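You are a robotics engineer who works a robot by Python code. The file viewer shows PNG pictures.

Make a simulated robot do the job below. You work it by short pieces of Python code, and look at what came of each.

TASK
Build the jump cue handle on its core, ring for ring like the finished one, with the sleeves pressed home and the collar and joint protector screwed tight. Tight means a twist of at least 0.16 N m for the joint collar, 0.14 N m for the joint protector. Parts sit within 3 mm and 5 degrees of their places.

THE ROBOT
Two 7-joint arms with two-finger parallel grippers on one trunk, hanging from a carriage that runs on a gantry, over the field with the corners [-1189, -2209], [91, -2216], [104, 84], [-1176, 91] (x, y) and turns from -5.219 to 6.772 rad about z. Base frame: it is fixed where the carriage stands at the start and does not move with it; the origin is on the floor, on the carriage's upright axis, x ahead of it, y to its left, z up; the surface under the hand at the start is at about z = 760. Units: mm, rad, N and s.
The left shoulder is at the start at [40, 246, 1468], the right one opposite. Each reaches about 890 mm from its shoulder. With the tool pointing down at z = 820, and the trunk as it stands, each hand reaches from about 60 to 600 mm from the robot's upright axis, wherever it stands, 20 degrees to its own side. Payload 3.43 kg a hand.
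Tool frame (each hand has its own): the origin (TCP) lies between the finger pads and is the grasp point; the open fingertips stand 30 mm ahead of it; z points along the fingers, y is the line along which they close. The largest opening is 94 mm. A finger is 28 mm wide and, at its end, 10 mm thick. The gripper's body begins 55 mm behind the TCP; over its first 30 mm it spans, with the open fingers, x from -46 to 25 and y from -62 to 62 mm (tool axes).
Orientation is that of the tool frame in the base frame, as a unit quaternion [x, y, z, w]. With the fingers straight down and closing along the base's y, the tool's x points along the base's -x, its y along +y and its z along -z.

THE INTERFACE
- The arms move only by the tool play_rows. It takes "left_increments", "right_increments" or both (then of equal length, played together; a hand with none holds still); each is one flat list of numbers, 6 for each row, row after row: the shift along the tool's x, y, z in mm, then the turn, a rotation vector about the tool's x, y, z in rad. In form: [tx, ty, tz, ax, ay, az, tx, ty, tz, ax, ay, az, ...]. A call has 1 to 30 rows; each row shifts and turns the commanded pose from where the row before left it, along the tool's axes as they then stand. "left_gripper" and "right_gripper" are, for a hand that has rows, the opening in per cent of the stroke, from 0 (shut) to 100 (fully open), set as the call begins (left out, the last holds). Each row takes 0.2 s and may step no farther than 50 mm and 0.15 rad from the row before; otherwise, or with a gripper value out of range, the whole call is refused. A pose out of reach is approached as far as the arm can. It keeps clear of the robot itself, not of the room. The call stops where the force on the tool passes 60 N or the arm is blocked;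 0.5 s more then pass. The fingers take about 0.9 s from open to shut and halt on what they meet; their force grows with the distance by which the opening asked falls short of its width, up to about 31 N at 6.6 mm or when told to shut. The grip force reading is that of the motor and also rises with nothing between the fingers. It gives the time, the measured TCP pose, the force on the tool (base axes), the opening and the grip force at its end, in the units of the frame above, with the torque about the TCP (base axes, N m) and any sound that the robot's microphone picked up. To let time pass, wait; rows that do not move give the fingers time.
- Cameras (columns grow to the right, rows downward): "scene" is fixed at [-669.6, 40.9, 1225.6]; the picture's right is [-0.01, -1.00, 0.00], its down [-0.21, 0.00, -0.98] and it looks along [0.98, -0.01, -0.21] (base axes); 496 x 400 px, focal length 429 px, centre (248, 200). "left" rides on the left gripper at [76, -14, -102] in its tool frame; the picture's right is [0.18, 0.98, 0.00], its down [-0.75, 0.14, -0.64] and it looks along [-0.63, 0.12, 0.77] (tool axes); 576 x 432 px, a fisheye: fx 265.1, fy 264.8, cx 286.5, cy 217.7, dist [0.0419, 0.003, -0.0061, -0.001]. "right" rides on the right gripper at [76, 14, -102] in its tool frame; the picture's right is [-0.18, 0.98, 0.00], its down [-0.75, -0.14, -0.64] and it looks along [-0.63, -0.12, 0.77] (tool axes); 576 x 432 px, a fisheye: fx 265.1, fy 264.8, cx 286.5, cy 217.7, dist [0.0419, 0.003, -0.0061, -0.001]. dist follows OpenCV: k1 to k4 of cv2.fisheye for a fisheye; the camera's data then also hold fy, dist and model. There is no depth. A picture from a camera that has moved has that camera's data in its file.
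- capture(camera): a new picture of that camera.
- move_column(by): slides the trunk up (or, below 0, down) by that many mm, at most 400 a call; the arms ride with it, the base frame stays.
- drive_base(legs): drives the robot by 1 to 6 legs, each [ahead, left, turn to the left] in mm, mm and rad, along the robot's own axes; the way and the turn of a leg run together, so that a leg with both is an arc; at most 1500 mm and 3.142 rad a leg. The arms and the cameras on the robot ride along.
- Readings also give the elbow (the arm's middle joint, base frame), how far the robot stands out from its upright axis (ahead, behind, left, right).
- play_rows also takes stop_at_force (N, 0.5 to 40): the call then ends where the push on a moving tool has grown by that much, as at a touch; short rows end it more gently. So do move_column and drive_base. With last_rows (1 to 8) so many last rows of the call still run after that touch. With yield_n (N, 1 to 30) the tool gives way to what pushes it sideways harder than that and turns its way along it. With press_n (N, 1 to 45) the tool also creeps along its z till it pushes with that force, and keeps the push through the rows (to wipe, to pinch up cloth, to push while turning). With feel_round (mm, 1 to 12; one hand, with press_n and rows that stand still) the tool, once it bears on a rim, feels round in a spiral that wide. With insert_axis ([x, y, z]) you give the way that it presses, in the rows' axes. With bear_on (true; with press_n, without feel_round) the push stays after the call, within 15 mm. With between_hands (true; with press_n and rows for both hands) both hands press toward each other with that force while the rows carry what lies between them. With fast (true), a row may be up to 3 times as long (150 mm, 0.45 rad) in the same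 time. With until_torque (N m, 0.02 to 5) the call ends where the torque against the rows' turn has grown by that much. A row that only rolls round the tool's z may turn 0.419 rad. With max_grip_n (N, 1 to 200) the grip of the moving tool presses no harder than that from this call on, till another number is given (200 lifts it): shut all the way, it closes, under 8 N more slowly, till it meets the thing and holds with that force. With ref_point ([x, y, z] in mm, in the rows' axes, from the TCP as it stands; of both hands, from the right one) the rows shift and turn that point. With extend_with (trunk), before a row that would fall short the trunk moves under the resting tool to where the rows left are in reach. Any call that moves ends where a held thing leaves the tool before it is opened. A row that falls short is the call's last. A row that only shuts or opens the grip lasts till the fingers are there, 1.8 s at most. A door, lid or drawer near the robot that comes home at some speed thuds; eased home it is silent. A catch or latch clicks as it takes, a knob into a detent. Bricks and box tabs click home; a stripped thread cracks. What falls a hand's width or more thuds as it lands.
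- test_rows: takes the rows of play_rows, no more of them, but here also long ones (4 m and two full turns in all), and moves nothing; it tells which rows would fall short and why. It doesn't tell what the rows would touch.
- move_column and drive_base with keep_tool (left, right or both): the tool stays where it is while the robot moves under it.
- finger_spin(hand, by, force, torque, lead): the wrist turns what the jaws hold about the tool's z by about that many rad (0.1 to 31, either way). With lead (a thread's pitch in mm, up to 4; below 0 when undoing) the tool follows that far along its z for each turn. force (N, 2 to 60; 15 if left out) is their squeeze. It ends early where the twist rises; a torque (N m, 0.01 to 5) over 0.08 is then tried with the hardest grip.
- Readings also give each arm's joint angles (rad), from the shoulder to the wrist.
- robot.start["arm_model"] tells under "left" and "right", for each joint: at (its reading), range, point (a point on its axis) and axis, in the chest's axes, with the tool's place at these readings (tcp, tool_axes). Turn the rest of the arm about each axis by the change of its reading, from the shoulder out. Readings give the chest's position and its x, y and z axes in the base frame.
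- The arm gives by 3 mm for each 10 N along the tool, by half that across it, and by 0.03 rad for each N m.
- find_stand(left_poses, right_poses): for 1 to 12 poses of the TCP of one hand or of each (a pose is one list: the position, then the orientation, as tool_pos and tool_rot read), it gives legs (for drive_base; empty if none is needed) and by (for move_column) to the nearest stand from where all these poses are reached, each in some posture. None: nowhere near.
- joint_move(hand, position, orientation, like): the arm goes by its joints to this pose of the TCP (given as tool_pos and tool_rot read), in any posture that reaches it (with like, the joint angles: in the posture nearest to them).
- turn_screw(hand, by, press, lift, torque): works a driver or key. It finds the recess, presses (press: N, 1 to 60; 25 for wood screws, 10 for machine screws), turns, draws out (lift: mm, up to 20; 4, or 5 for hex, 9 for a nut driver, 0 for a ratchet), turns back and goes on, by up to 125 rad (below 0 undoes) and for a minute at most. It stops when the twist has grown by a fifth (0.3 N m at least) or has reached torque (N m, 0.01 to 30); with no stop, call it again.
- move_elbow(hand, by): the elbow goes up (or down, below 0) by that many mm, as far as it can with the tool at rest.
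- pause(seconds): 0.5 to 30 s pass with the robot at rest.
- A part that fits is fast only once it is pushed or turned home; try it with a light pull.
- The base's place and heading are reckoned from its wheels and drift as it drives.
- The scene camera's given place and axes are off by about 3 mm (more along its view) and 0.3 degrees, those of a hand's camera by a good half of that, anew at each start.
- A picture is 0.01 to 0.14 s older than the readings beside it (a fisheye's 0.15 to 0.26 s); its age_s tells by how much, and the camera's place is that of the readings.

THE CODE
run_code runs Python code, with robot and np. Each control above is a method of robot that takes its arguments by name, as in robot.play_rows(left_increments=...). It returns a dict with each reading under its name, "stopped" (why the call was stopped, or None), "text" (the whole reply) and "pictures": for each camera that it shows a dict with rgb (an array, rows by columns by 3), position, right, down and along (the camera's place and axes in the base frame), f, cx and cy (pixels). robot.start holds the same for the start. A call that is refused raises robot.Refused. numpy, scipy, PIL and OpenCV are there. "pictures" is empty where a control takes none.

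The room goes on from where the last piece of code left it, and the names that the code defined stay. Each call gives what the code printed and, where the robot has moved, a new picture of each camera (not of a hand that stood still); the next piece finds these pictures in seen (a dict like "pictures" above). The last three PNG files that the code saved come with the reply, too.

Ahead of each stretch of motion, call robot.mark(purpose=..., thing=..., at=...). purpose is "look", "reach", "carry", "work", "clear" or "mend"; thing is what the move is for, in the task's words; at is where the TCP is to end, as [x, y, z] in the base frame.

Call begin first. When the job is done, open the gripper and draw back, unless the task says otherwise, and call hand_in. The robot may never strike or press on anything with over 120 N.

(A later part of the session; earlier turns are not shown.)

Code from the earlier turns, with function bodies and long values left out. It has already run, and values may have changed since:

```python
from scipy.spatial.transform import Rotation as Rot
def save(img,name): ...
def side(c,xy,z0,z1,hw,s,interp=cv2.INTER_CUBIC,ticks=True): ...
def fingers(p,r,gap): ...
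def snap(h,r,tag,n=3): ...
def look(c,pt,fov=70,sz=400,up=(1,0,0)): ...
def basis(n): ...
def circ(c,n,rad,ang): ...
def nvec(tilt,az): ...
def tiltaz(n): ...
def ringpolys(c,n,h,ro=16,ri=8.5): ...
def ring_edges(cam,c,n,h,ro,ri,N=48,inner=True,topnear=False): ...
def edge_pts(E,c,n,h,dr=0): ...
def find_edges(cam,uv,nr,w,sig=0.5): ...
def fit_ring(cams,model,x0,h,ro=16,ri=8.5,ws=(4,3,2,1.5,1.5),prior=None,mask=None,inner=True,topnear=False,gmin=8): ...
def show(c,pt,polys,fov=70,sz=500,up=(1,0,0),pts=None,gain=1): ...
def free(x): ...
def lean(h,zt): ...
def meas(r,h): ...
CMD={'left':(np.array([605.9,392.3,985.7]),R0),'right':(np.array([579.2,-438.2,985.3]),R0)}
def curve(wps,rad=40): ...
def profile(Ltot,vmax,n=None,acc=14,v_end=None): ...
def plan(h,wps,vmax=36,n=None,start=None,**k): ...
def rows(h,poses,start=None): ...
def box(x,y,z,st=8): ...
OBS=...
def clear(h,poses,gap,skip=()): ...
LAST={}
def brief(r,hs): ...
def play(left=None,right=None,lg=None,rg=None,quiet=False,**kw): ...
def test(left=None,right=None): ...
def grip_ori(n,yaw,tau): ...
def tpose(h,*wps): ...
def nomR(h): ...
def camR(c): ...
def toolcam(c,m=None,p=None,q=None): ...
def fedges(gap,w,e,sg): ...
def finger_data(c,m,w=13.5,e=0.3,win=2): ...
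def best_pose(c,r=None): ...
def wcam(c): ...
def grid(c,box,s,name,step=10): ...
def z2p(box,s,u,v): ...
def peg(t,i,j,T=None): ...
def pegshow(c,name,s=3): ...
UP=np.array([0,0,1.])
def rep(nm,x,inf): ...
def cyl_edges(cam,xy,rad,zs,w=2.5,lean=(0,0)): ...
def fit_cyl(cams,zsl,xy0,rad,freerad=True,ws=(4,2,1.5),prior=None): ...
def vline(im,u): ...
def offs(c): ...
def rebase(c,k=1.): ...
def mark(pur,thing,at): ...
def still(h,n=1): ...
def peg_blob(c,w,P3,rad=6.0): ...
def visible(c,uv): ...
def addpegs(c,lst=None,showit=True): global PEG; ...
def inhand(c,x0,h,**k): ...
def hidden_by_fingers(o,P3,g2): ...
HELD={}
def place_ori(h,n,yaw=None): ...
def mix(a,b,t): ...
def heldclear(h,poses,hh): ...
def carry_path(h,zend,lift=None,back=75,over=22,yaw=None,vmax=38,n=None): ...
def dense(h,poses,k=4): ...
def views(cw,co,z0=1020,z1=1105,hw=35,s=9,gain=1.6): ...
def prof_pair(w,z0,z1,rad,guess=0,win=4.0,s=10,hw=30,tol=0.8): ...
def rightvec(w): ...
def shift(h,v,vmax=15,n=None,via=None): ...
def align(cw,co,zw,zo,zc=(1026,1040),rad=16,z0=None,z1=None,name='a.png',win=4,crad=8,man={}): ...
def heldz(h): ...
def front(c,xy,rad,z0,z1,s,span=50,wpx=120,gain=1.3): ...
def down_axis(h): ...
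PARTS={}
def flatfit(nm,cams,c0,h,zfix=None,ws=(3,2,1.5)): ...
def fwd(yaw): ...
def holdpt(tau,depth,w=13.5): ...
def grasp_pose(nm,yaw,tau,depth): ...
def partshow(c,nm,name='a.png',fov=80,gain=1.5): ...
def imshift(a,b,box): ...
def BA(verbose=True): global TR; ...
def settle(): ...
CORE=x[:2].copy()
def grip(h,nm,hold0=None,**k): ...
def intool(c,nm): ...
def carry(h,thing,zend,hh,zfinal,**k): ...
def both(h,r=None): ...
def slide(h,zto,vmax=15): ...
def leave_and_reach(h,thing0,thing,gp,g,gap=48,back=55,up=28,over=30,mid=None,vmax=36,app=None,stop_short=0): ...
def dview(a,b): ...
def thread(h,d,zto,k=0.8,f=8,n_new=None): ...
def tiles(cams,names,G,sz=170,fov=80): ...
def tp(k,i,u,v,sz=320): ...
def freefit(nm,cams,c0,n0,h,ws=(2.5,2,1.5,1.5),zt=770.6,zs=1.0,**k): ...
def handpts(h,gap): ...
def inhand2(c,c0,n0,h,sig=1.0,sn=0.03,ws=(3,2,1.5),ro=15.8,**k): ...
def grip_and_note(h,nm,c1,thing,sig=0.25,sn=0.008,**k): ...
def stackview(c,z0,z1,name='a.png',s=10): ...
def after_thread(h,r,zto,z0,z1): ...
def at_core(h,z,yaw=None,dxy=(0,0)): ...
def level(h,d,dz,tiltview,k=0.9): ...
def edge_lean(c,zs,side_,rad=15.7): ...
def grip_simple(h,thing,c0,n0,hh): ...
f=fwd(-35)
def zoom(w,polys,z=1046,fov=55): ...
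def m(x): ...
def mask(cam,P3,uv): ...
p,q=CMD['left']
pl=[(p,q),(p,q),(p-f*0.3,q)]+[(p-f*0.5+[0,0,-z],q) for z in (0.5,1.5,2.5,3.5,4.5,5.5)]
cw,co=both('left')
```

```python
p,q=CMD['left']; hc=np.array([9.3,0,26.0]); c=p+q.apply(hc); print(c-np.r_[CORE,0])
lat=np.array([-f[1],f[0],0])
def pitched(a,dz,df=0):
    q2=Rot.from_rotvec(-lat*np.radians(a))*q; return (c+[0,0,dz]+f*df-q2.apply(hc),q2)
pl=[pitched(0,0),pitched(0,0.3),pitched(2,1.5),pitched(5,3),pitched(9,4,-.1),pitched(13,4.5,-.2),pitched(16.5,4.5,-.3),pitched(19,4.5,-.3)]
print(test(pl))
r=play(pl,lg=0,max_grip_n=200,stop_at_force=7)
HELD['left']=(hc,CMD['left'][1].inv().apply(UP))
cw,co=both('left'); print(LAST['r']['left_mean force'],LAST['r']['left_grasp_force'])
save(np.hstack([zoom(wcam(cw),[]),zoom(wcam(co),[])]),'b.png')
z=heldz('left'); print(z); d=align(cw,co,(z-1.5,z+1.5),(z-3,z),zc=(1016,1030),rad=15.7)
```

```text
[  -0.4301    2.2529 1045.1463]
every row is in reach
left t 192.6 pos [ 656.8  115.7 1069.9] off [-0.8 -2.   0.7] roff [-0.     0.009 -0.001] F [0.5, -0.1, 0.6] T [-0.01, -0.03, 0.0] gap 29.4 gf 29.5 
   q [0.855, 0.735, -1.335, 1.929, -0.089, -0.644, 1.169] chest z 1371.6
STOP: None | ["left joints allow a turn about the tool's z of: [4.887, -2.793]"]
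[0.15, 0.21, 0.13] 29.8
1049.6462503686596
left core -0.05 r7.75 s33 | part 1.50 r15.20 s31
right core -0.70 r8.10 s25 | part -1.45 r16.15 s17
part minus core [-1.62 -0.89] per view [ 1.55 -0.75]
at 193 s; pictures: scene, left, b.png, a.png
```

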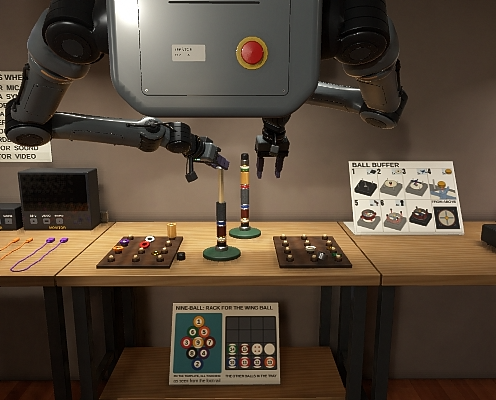

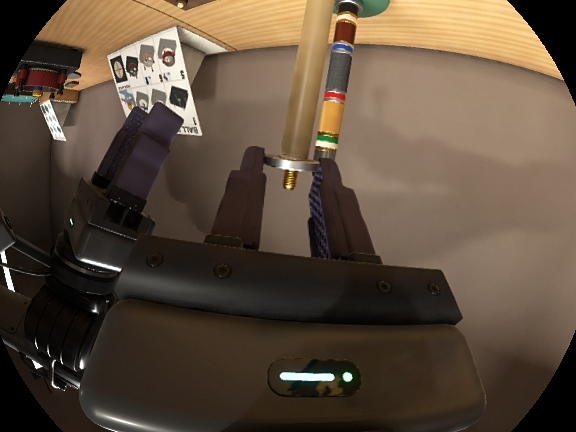

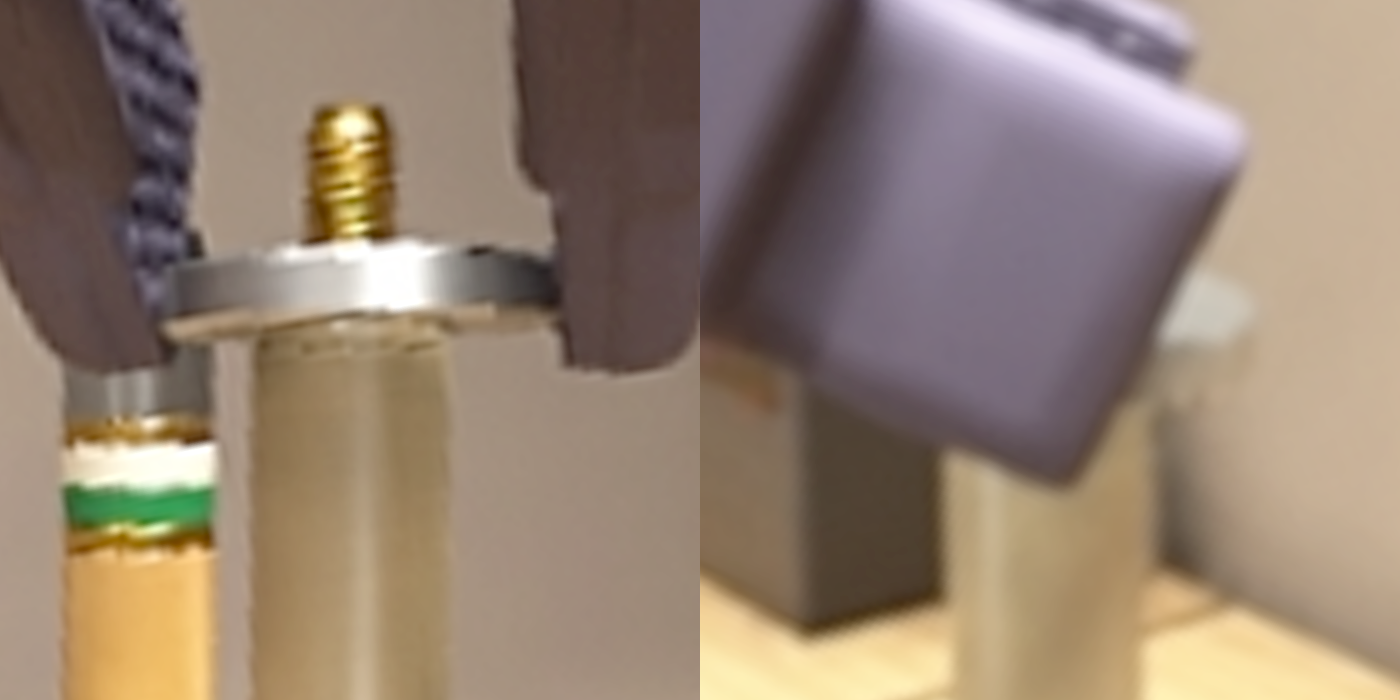

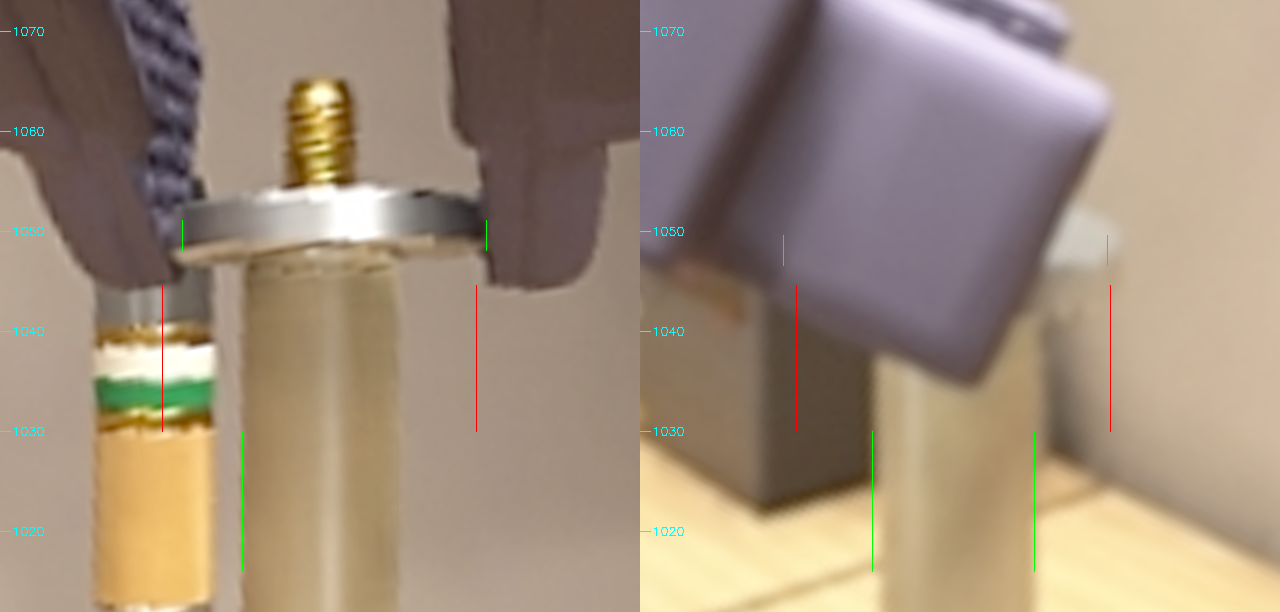

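```python
d=dview(1.1,0.9)
r=play(shift('left',[-d[0],-d[1],-0.3],n=2),stop_at_force=4)
cw,co=both('left'); print(LAST['r']['left_mean force'])
z=heldz('left'); d=align(cw,co,(z-0.5,z+2),(z-3,z),zc=(1016,1030),rad=15.7)
```

```text
left t 193.8 pos [ 657.7  116.8 1069.3] off [ 0.3 -2.3  0.4] roff [-0.     0.009 -0.001] F [0.0, -0.5, -0.1] T [0.01, 0.02, -0.03] gap 29.4 gf 29.1 
   q [0.853, 0.738, -1.335, 1.93, -0.091, -0.641, 1.171] chest z 1371.6
STOP: None | ["left joints allow a turn about the tool's z of: [4.887, -2.793]"]
[0.02, 0.06, -0.18]
left core -0.35 r7.75 s30 | part -0.30 r15.20 s43
right core -0.75 r8.15 s30 | part -2.65 r16.15 s17
part minus core [-1.71  0.89] per view [ 0.05 -1.9 ]
at 194 s; pictures: scene, a.png
```

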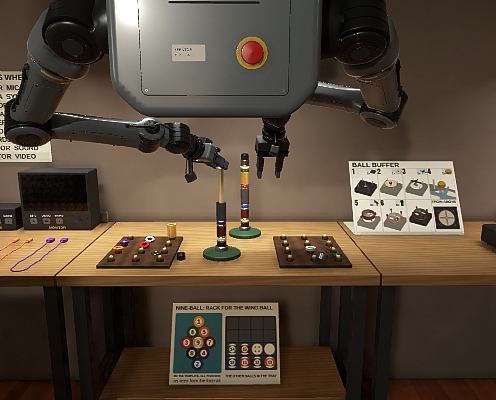

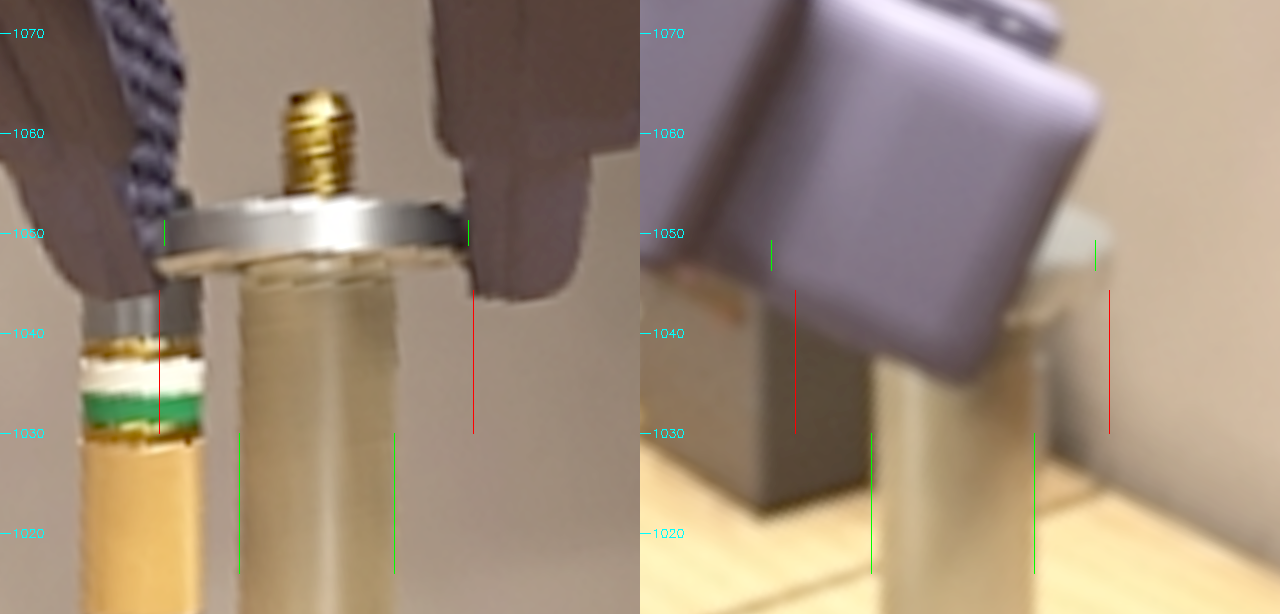

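```python
mark('carry','silver ring',CMD['left'][0]-[0,0,heldz('left')-946.5])
p,q=CMD['left']
r=play([(p-[0,0,z],q) for z in (1.5,3,4.5,6,8,10,13)],stop_at_force=3.5)
if not r['stopped']:
    cw,co=both('left'); save(np.hstack([zoom(wcam(cw),[],1040),zoom(wcam(co),[],1040)]),'b.png')
    r=slide('left',938.5+2+6); cw,co=both('left'); stackview(cw,890,975)
else:
    cw,co=both('left'); save(np.hstack([zoom(wcam(cw),[]),zoom(wcam(co),[])]),'b.png')
```

```text
left t 196.1 pos [ 657.1  116.8 1055.8] off [-0.3 -2.3 -0.1] roff [-0.002 -0.001 -0.003] F [1.6, -2.2, 1.6] T [-0.05, -0.05, -0.02] gap 29.4 gf 29.4 
   q [0.829, 0.733, -1.351, 1.908, -0.03, -0.618, 1.121] chest z 1371.6
STOP: None | ["left joints allow a turn about the tool's z of: [4.712, -2.793]"]
left t 198.5 pos [657.6 117.3 965.9] off [ 0.2 -1.8 -0.2] roff [-0.006  0.005 -0.006] F [1.3, -4.2, 2.0] T [-0.11, -0.07, -0.04] gap 29.4 gf 28.7 
   q [0.724, 0.654, -1.433, 1.696, 0.157, -0.461, 0.993] chest z 1371.9
STOP: None | ["left joints allow a turn about the tool's z of: [4.712, -3.142]"]
at 199 s; pictures: scene, left, b.png, a.png
```

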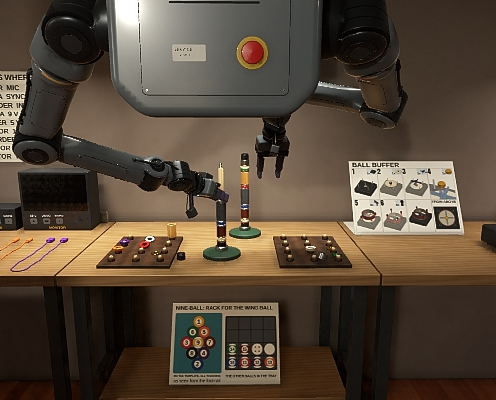

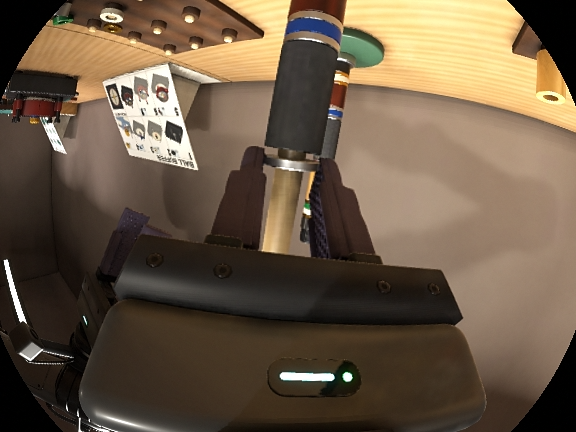

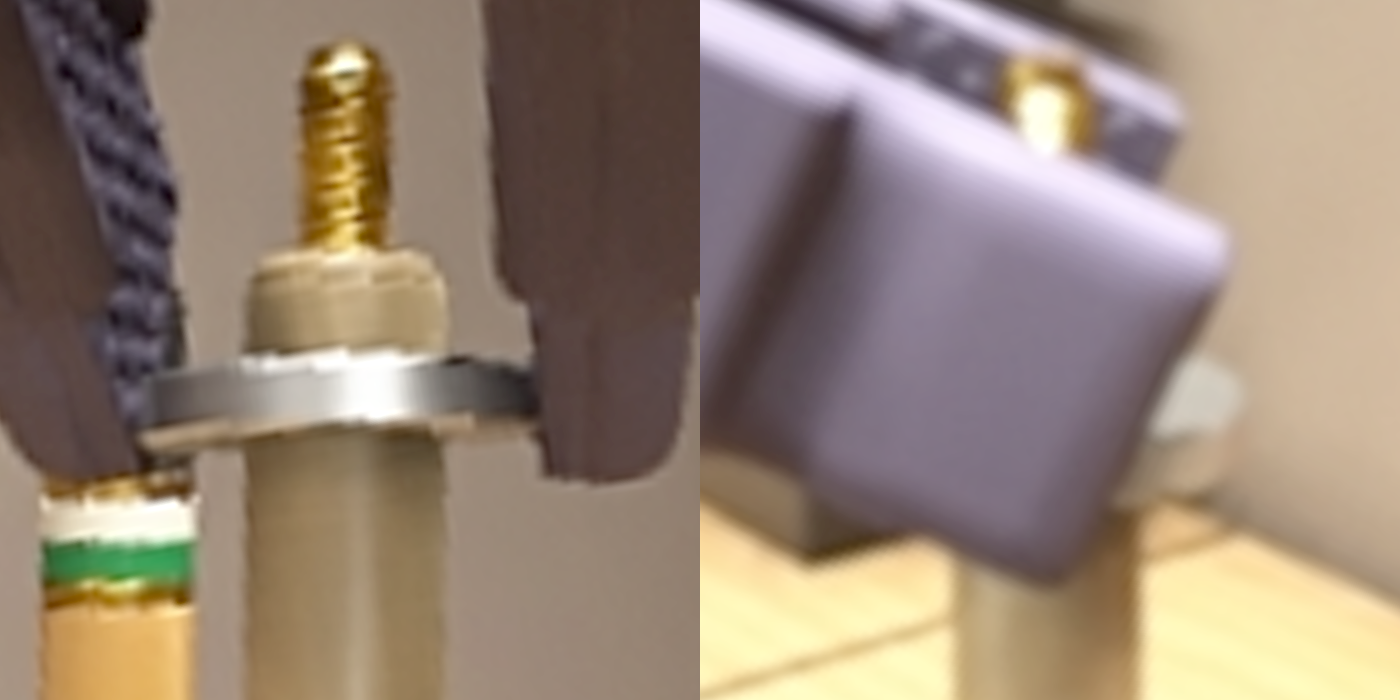

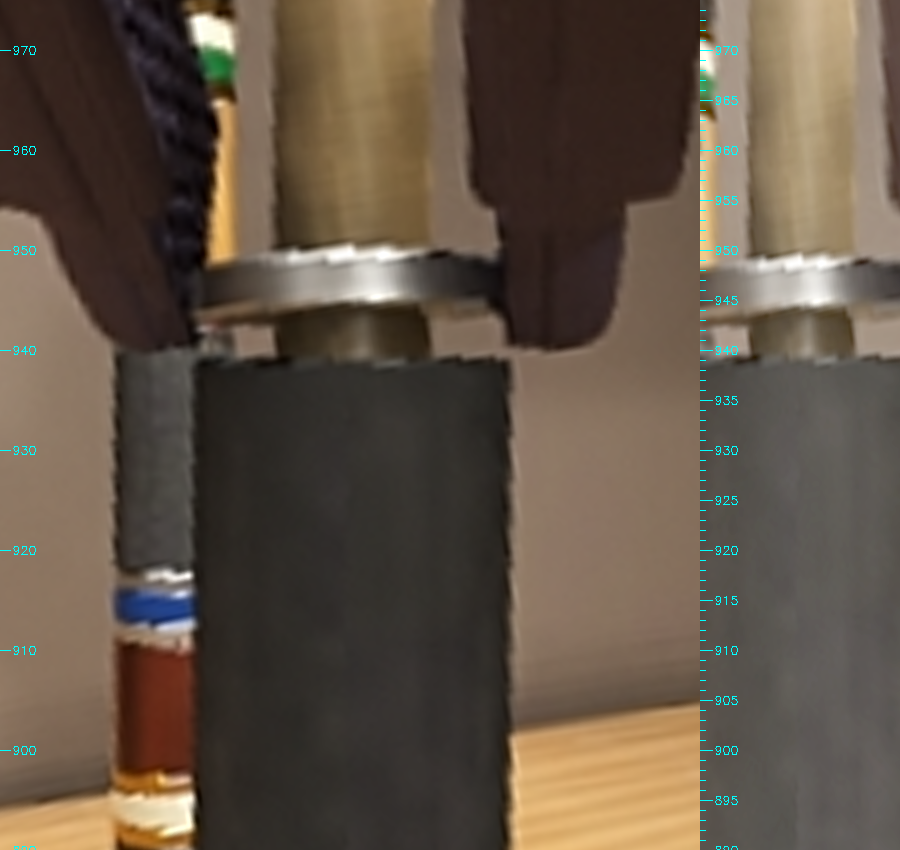

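```python
PARTS['red']=(np.array([720.1,364.8,780.6]),nvec(22,173),8.3); nS=PARTS['red'][1]
gp,g=grasp_pose('red',-8,26,7.0); rebase(cw,0.6); p,q=CMD['left']; OBS['stack']=(*CORE,16,760,944)
c1=leave_and_reach('left','silver ring','red ring',gp,g,gap=46,up=5,stop_short=14,over=22,app=nS)
partshow(c1,'red'); print(holdpt(26,7))
```

```text
13 {'fing-z': 786.9, 'fing-core': 13.9, 'fing-stack': 6.0, 'cam-z': 804.5}
every row is in reach
left t 204.2 pos [703.8 367.6 817.2] off [-0.5  0.8  0. ] roff [0.    0.002 0.001] F [0.2, 0.5, -0.5] T [0.01, 0.0, 0.03] gap 45.5 gf 0.1 
   q [0.646, 0.733, -1.351, 1.246, 0.019, -0.398, 1.3] chest z 1371.2
red in tool [16.1 -0.1 37. ] [-0.435 -0.    -0.9  ]
[10.4314  0.     23.7084]
at 204 s; pictures: scene, left, a.png
```

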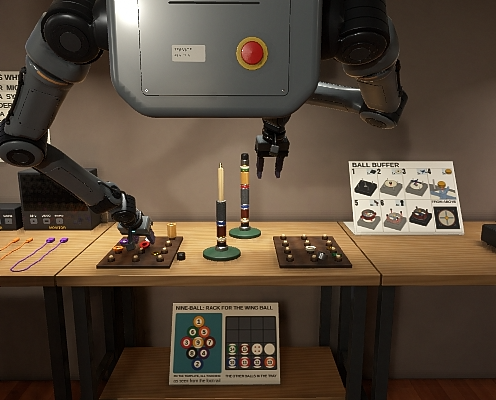

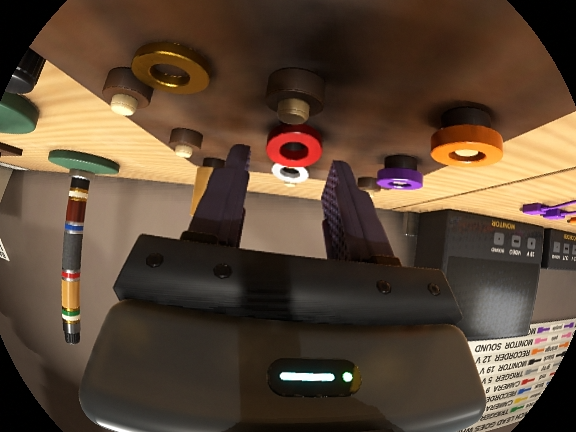

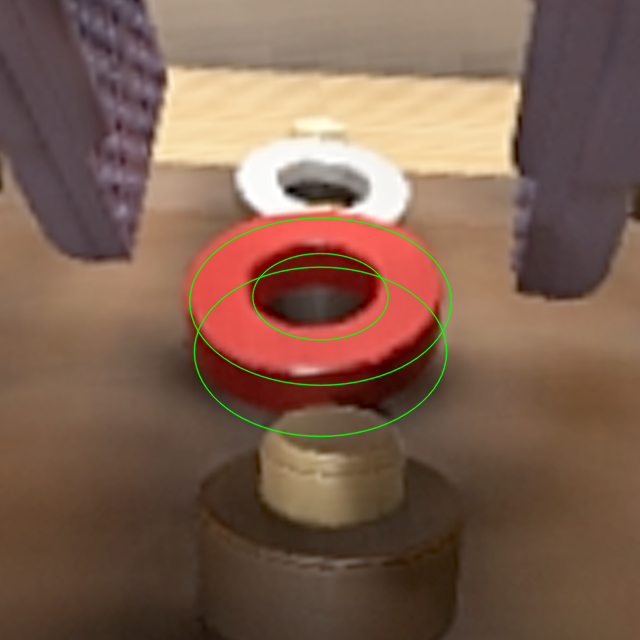

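```python
def refit_here(c,nm,ws=(3,2,1.5),sn=0.012,**k):
    """shift the part across the line of sight only, to match this picture"""
    w=wcam(c); c0,n0,h=PARTS[nm]; a=c0-w['position']; a/=np.linalg.norm(a); u=np.cross(a,UP); u/=np.linalg.norm(u); v=np.cross(u,a); b1,b2,_=basis(n0)
    def m(x): n=n0+x[2]*b1+x[3]*b2; return c0+x[0]*u+x[1]*v,n/np.linalg.norm(n)
    p,q=c.get('pose') or best_pose(c)
    def mask(cam,P3,uv): return ~hidden_by_fingers(q.inv().apply(cam['position']-p),q.inv().apply(P3-p),max(15.6,c['gap']/2))
    x,inf=fit_ring([w],m,[0,0,0,0],h,ro=15.7,ri=8.35,ws=ws,mask=mask,prior=lambda x:np.repeat(np.r_[x[:2]/1.5,x[2:]/sn],9)/3,**k)
    cc,n=m(x); print(nm,'shift right/up',np.round(x[:2],2),'tilt',np.round(np.degrees(x[2:]),1),'rms %.2f'%inf['rms']); PARTS[nm]=(cc,n,h)
Lat_red=c1
refit_here(c1,'red',inner='all',topnear=True); i1=partshow(c1,'red',None)
nS=PARTS['red'][1]; gp,g=grasp_pose('red',-8,26,6.5)
rebase(c1,0.7)
pl=plan('left',[(gp+nS*8,g,5),(gp,g)],n=4); print(clear('left',pl,46))
r=play(pl,stop_at_force=4); r=settle(); c1=snap('left',r,'at red'); print(r['left_mean force'])
refit_here(c1,'red',inner='all',topnear=True)
save(np.hstack([i1,partshow(c1,'red',None)]),'a.png'); print(holdpt(26,6.5))
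```

```text
red shift right/up [-0.85  1.27] tilt [0.4 1.1] rms 0.45
red in tool [15.   0.8 36.4] [-0.439  0.02  -0.898]
{'fing-z': 775.3, 'body-z': 823.5, 'cam-z': 793.9}
left t 205.3 pos [709.  369.5 805.7] off [-1.   2.  -0.2] roff [ 0.002 -0.003  0.006] F [0.2, -0.4, 1.0] T [0.05, 0.0, -0.01] gap 45.5 gf 0.0 
   q [0.644, 0.7, -1.346, 1.176, 0.023, -0.349, 1.302] chest z 1371.2
STOP: None | ["left joints allow a turn about the tool's z of: [5.061, -3.491]"]
[0.3, -0.3, 0.11]
red shift right/up [-0.98 -0.9 ] tilt [0.5 0.6] rms 0.43
red in tool [10.5 -0.2 25.1] [-0.446  0.014 -0.895]
[10.6506  0.     24.1578]
at 206 s; pictures: scene, left, a.png
```

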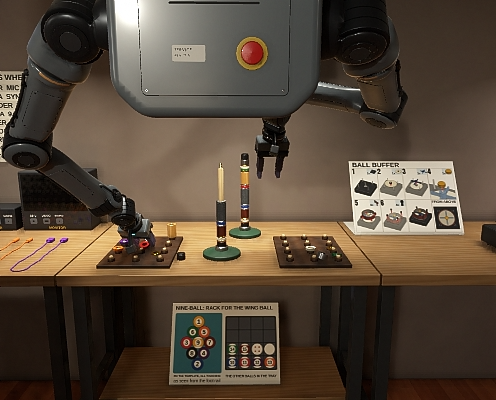

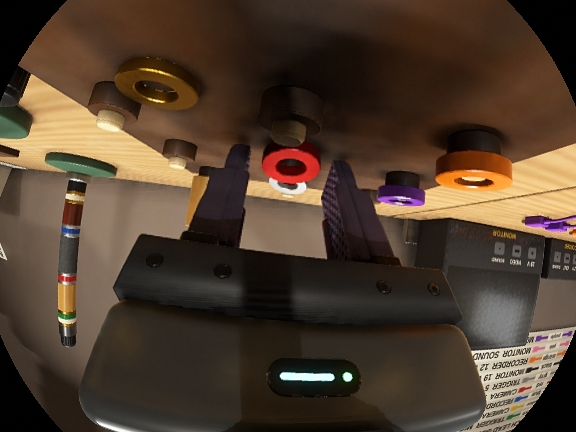

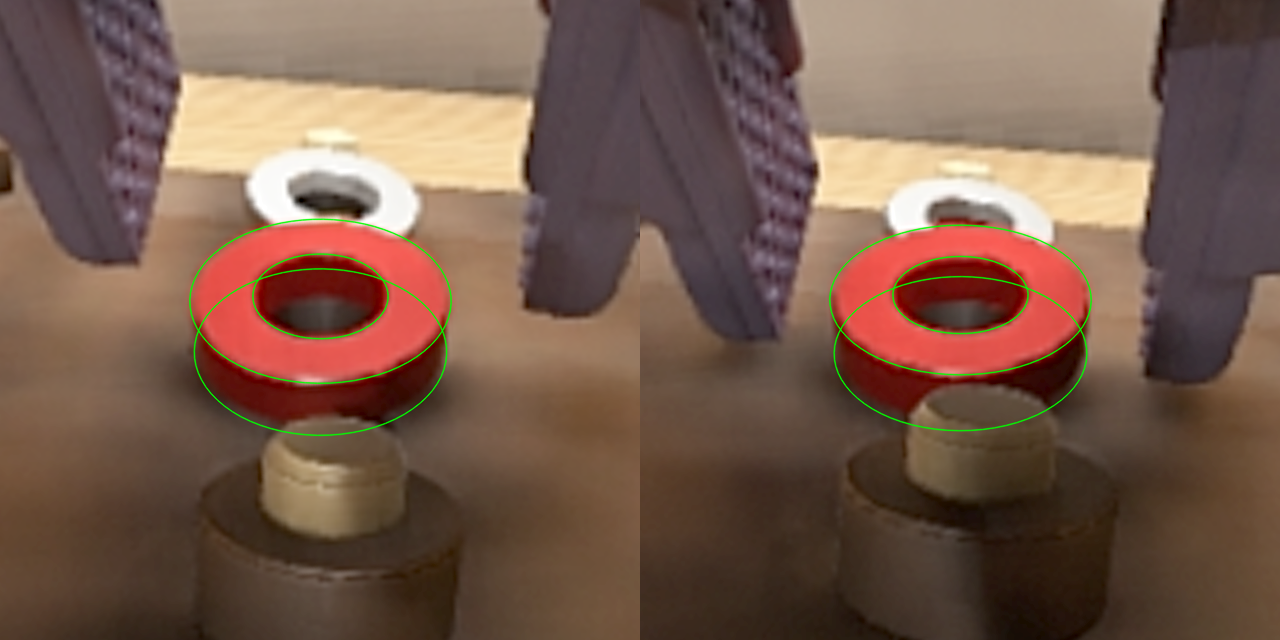

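```python
Lat_red2=c1
cg=grip_simple('left','red ring',[10.5,0,25.1],[-0.446,0.005,-0.895],8.3)
cw,co=carry('left','red ring',1055.5,8.3,982,over=32,lift=nS*15+[0,0,30])
d=align(cw,co,(1053,1058),(1051,1055),rad=15.7)
```

```text
gap 30.3 31.3 [0.0, -0.1, 0.3]
16 {'fing-z': 777.9, 'fing-core': 7.1, 'body-z': 826.0, 'cam-z': 796.4} held-core 12.8
every row is in reach
left t 210.9 pos [ 672.1  104.9 1080.9] off [-1.2 -0.1 -1.7] roff [-0.002 -0.003  0.   ] F [0.2, 0.3, -0.1] T [0.02, 0.0, 0.03] gap 30.3 gf 31.1 
   q [1.382, 0.412, -1.445, 1.581, -1.199, -0.4, 2.0] chest z 1369.1
left core -0.40 r8.10 s44 | part 1.05 r15.65 s65
right core 0.05 r8.35 s44 | part 0.05 r15.75 s21
part minus core [-0.89 -1.17] per view [ 1.45 -0.  ]
at 211 s; pictures: scene, left, b.png, a.png
```

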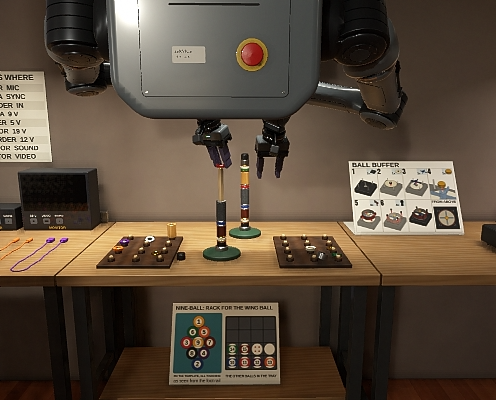

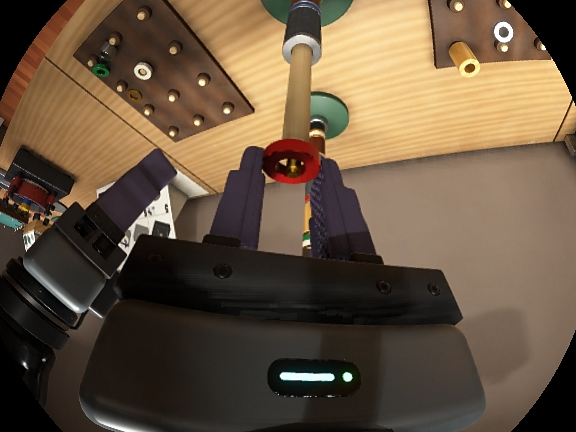

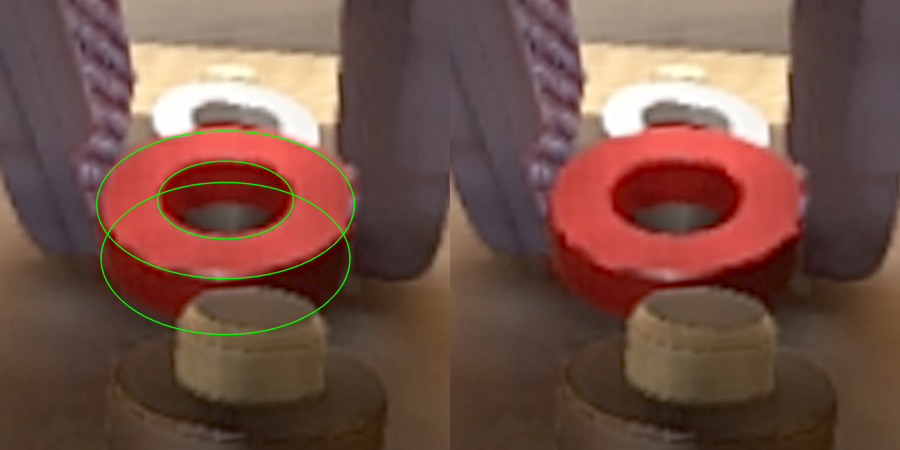

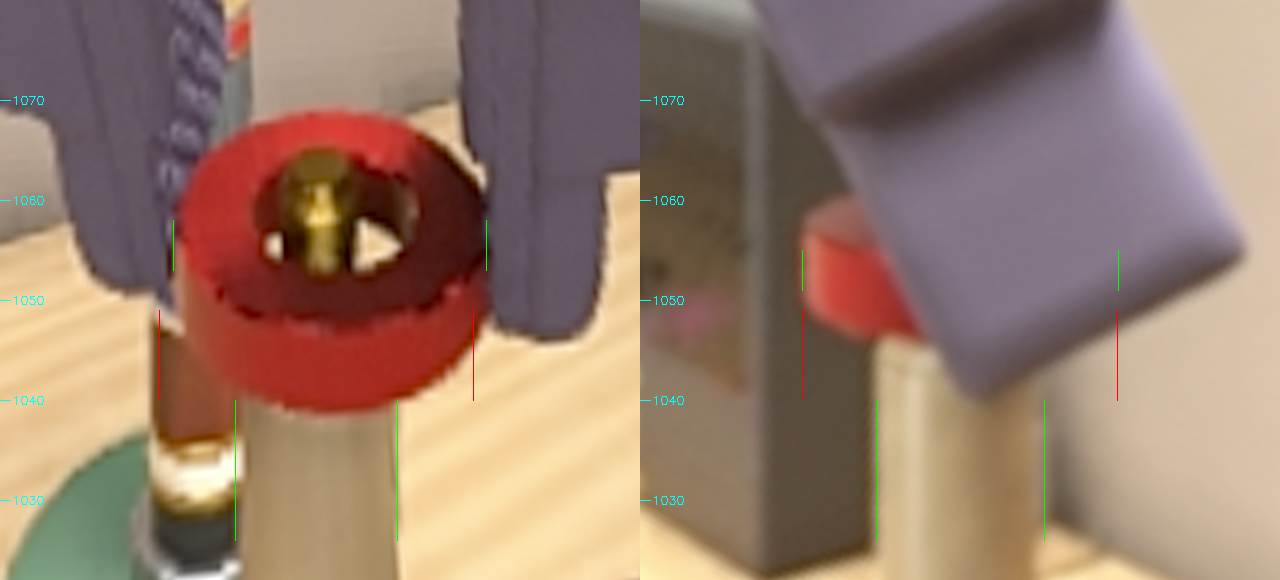

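```python
def thread2(h,d,zto,k=0.9,f=3.5,zslow=1040):
    p,q=CMD[h]; z=heldz(h); p1=p-k*np.r_[d[:2],0]
    zs=list(np.arange(z-1.5,zslow,-2.2)); zs+=list(np.linspace(zslow-3,zto,max(1,int((zslow-zto)/4.5))))
    pl=[(p1,q),(p1-[0,0,.3],q)]+[(p1+[0,0,zz-z],q) for zz in zs]
    return play(**{h:pl},stop_at_force=f)
r=thread2('left',dview(1.5,0.6),1037)
if r['stopped']:
    cw,co=both('left'); z=heldz('left'); print(LAST['r']['left_mean force'],z); align(cw,co,(z-1.5,z+1.5),(z-3,z),zc=(1016,1030),rad=15.7)
else:
    p,q=CMD['left']; print([ (z,clear('left',[(p-[0,0,heldz('left')-z],q)],31).get('body-core')) for z in (995,990,985,980)])
    r=slide('left',987); cw,co=both('left'); save(np.hstack([side(wcam(cw),CORE,920,1080,35,6),side(wcam(co),CORE,920,1080,60,6)]),'a.png')
```

```text
left t 212.8 pos [ 672.4  107.3 1075.5] off [-1.3  0.9 11.4] roff [-0.002 -0.003  0.   ] F [-0.4, 0.2, 0.8] T [-0.01, 0.0, -0.01] gap 30.3 gf 31.0 
   q [1.372, 0.415, -1.447, 1.578, -1.187, -0.405, 1.988] chest z 1369.1
STOP: stopped in row 7 (left hand): the force on the tool changed by as much as was asked; the commanded pose now lies on the row's line, as far along as the tool got | ["left joints allow a turn about the tool's z of: [5.585, -1.222]", "stopped in row 7 (left hand): the force on the tool changed by as much as was asked; the commanded pose now lies on the row's line, as far along as the tool got"]
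[0.01, -0.02, 0.0] 1048.358807952713
left core -0.75 r7.95 s43 | part -0.85 r16.05 s85
right core -0.70 r8.10 s46 | part -0.05 r16.15 s22
part minus core [ 0.64 -0.23] per view [-0.1   0.65]
at 213 s; pictures: scene, left, a.png
```

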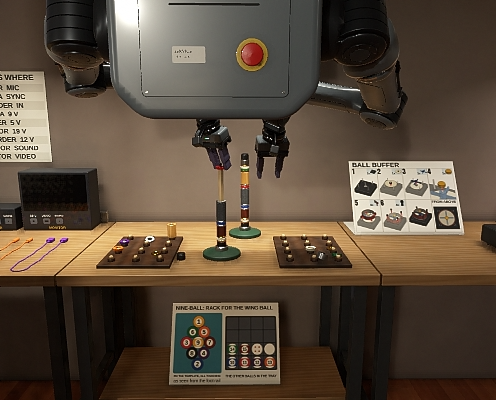

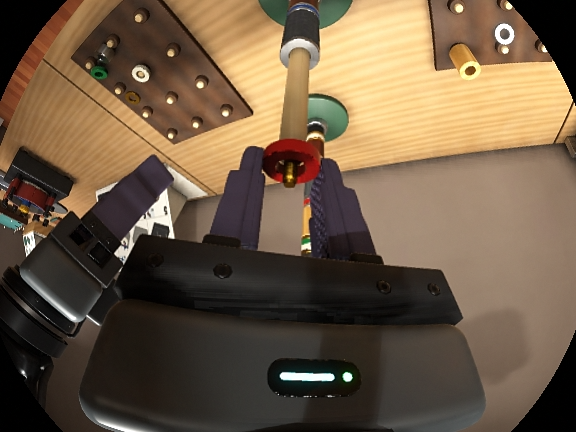

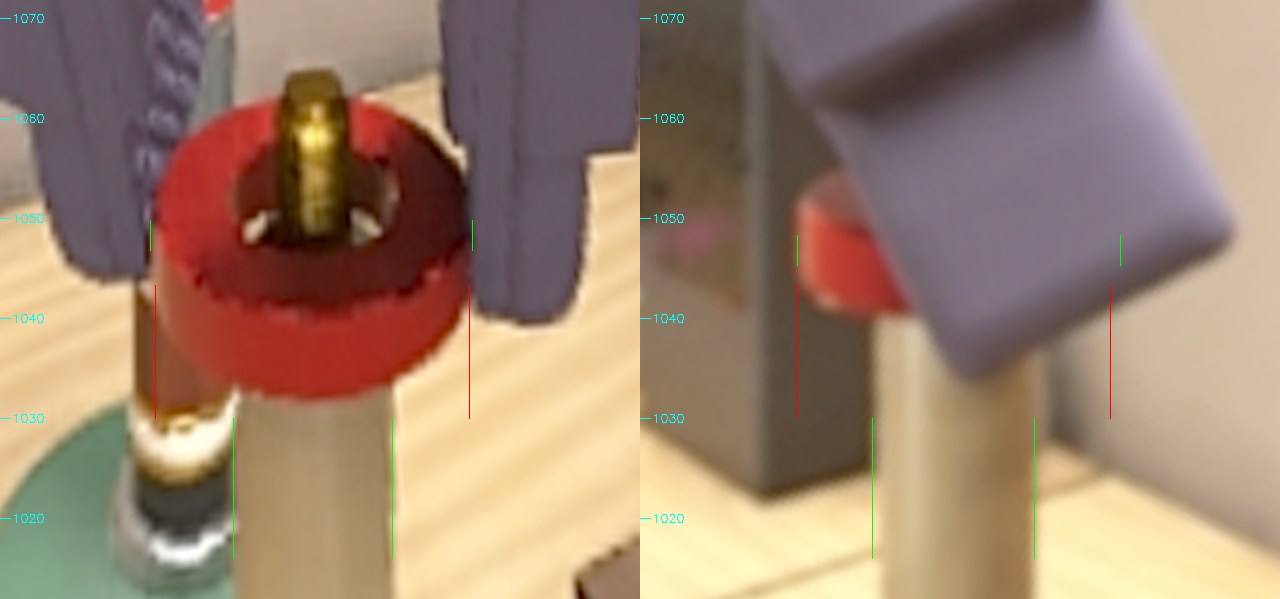

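```python
r=thread2('left',dview(0,0.45),1036,k=1,f=5,zslow=1042)
if r['stopped']:
    cw,co=both('left'); z=heldz('left'); print(LAST['r']['left_mean force'],z); align(cw,co,(z-1.5,z+1.5),(z-3,z),zc=(1016,1030),rad=15.7)
else:
    p,q=CMD['left']; print([ (z,clear('left',[(p-[0,0,heldz('left')-z],q)],31).get('body-core')) for z in (995,990,985,980)])
    r=slide('left',988); cw,co=both('left'); save(np.hstack([side(wcam(cw),CORE,920,1080,35,6),side(wcam(co),CORE,920,1080,60,6)]),'a.png')
```

```text
left t 214.9 pos [ 672.1  106.2 1067.1] off [ 0.1 -1.3  1. ] roff [0. 0. 0.] F [-0.4, 0.5, 0.0] T [0.0, 0.0, -0.01] gap 30.3 gf 30.5 
   q [1.358, 0.415, -1.454, 1.573, -1.169, -0.414, 1.974] chest z 1369.1
STOP: None | ["left joints allow a turn about the tool's z of: [5.585, -1.222]"]
[(995, 15.9), (990, 11.6), (985, 7.0), (980, 2.9)]
left t 216.4 pos [ 673.3  107.  1015.1] off [ 1.3 -0.5 -0. ] roff [0. 0. 0.] F [0.1, -0.3, -0.7] T [-0.02, 0.0, -0.01] gap 30.3 gf 31.0 
   q [1.274, 0.408, -1.494, 1.52, -1.058, -0.457, 1.887] chest z 1369.1
STOP: None | ["left joints allow a turn about the tool's z of: [5.411, -2.443]"]
at 217 s; pictures: scene, left, a.png
```

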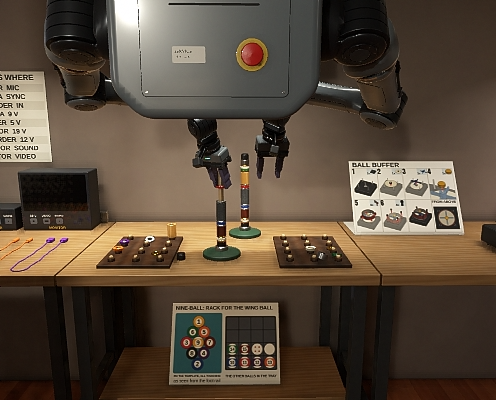

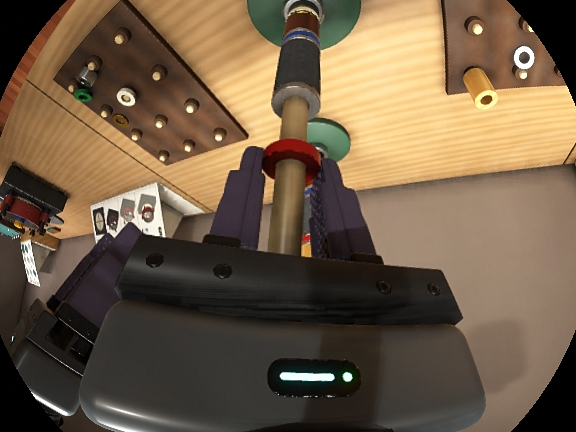

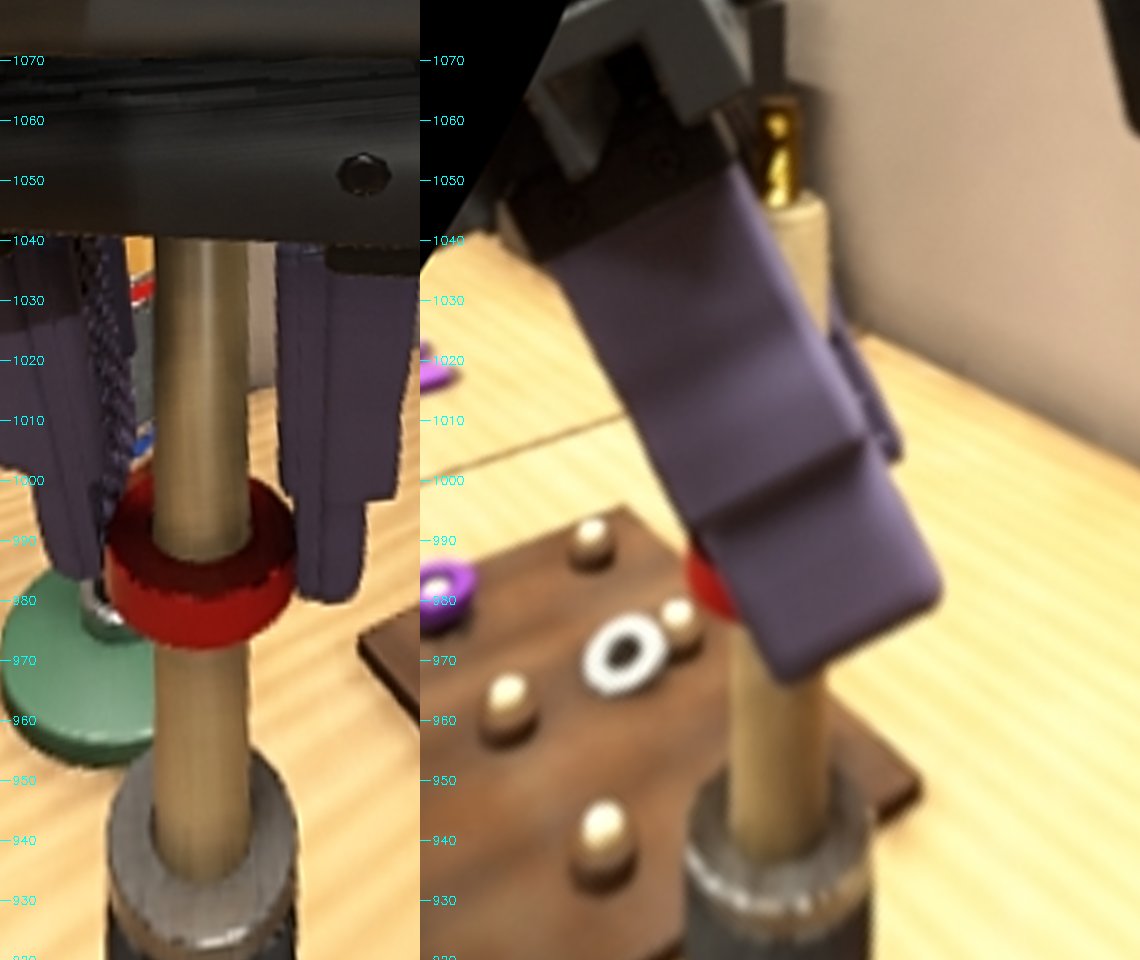

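```python
PARTS['silverF']=(np.array([792.8,362.3,778.6]),nvec(20.5,-175),4.8); nS=PARTS['silverF'][1]
gp,g=grasp_pose('silverF',4,26,5.3); rebase(cw,0.4); p,q=CMD['left']; OBS['stack']=(*CORE,16,760,953)
c1=leave_and_reach('left','red ring','silver ring',gp,g,gap=46,up=8,back=50,stop_short=14,over=25,app=nS)
Lat_sF=c1
refit_here(c1,'silverF'); partshow(c1,'silverF'); print(holdpt(26,5.3))
Ro=snap('right',LAST['r'],'obs'); stackview(Ro,900,1000,'b.png');
```

```text
14 {'fing-z': 786.6, 'fing-core': 13.3, 'fing-maple': 24.0, 'fing-stack': 24.6, 'body-core': 11.3, 'cam-z': 807.9}
every row is in reach
left t 221.3 pos [776.1 360.5 819.3] off [-1.2 -0.5  2.1] roff [ 0.007  0.001 -0.004] F [0.1, -0.6, -0.9] T [0.03, 0.02, 0.03] gap 46.6 gf 0.0 
   q [0.92, 0.52, -1.655, 0.942, -0.082, -0.469, 1.714] chest z 1368.6
silverF shift right/up [-0.73  2.24] tilt [ 1.2 -0.9] rms 0.30
silverF in tool [16.6  1.6 39.5] [-0.456 -0.012 -0.89 ]
[11.1766  0.     25.2364]
at 221 s; pictures: scene, left, a.png, b.png
```

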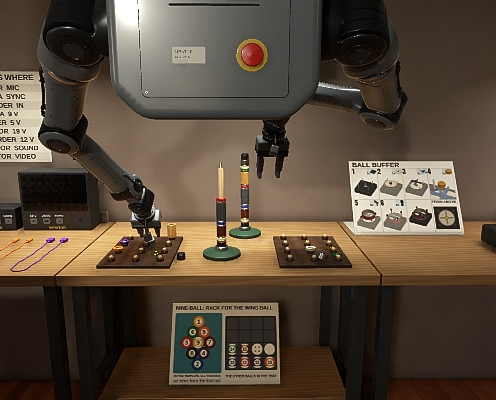

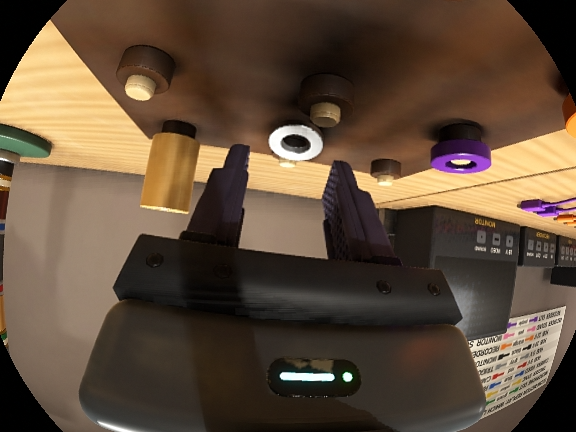

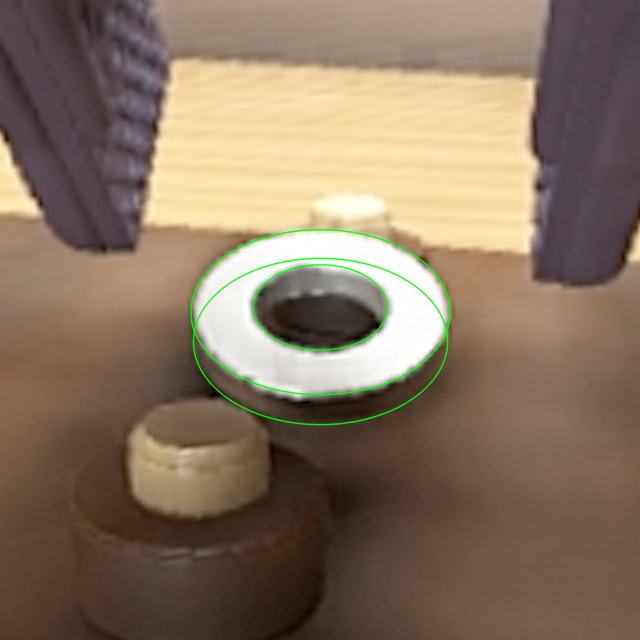

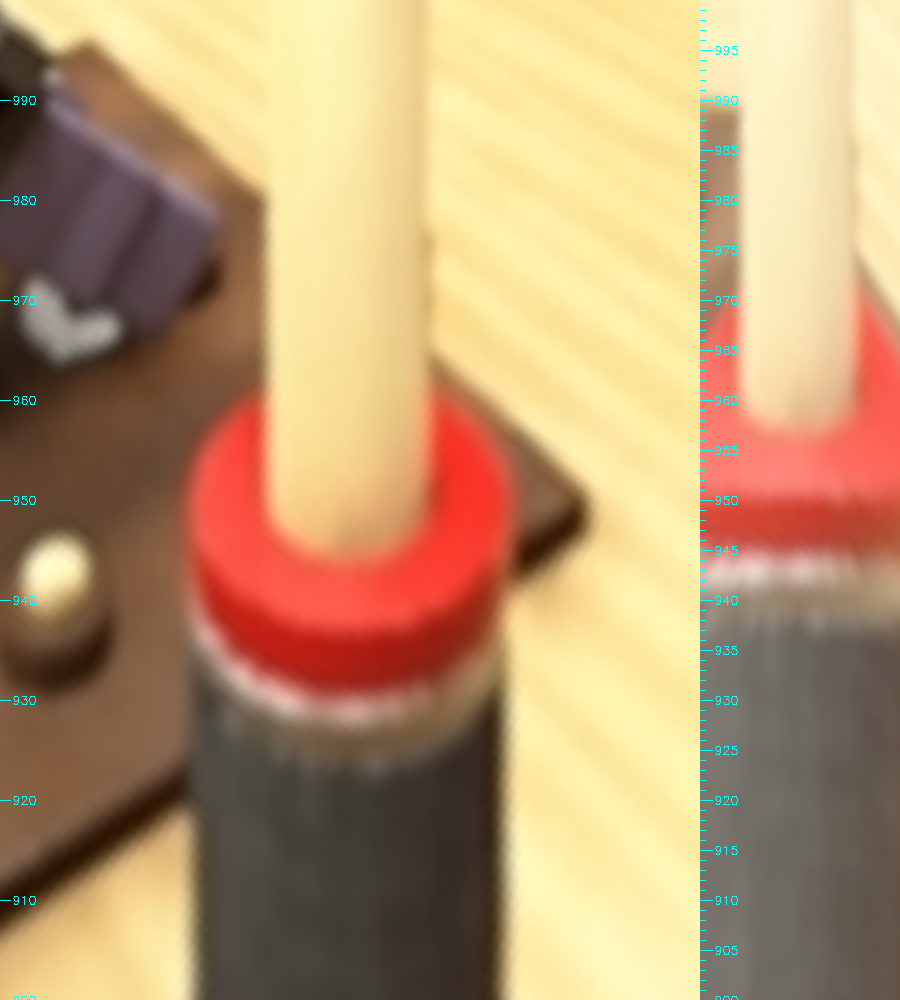

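```python
nS=PARTS['silverF'][1]; gp,g=grasp_pose('silverF',4,26,5.3)
rebase(c1,0.8)
pl=plan('left',[(gp+nS*8,g,5),(gp,g)],n=4); print(clear('left',pl,46))
r=play(pl,stop_at_force=4); r=settle(); c1=snap('left',r,'at silverF'); print(r['left_mean force'])
refit_here(c1,'silverF'); partshow(c1,'silverF'); print(holdpt(26,5.3))
```

```text
{'fing-z': 775.0, 'fing-maple': 23.9, 'body-z': 825.9, 'cam-z': 799.3}
left t 222.7 pos [782.6 363.3 804.8] off [-0.9  1.5 -1.6] roff [-0.     0.003  0.007] F [-0.6, -0.3, 0.5] T [-0.03, -0.04, 0.0] gap 46.6 gf 0.1 
   q [0.909, 0.454, -1.641, 0.82, -0.106, -0.429, 1.712] chest z 1368.6
STOP: None | ["left joints allow a turn about the tool's z of: [5.585, -4.014]"]
[0.25, -0.09, -0.37]
silverF shift right/up [-1.19 -1.58] tilt [ 0.2 -0.5] rms 0.16
silverF in tool [10.9  0.3 25.4] [-0.438 -0.008 -0.899]
[11.1766  0.     25.2364]
at 223 s; pictures: scene, left, a.png
```

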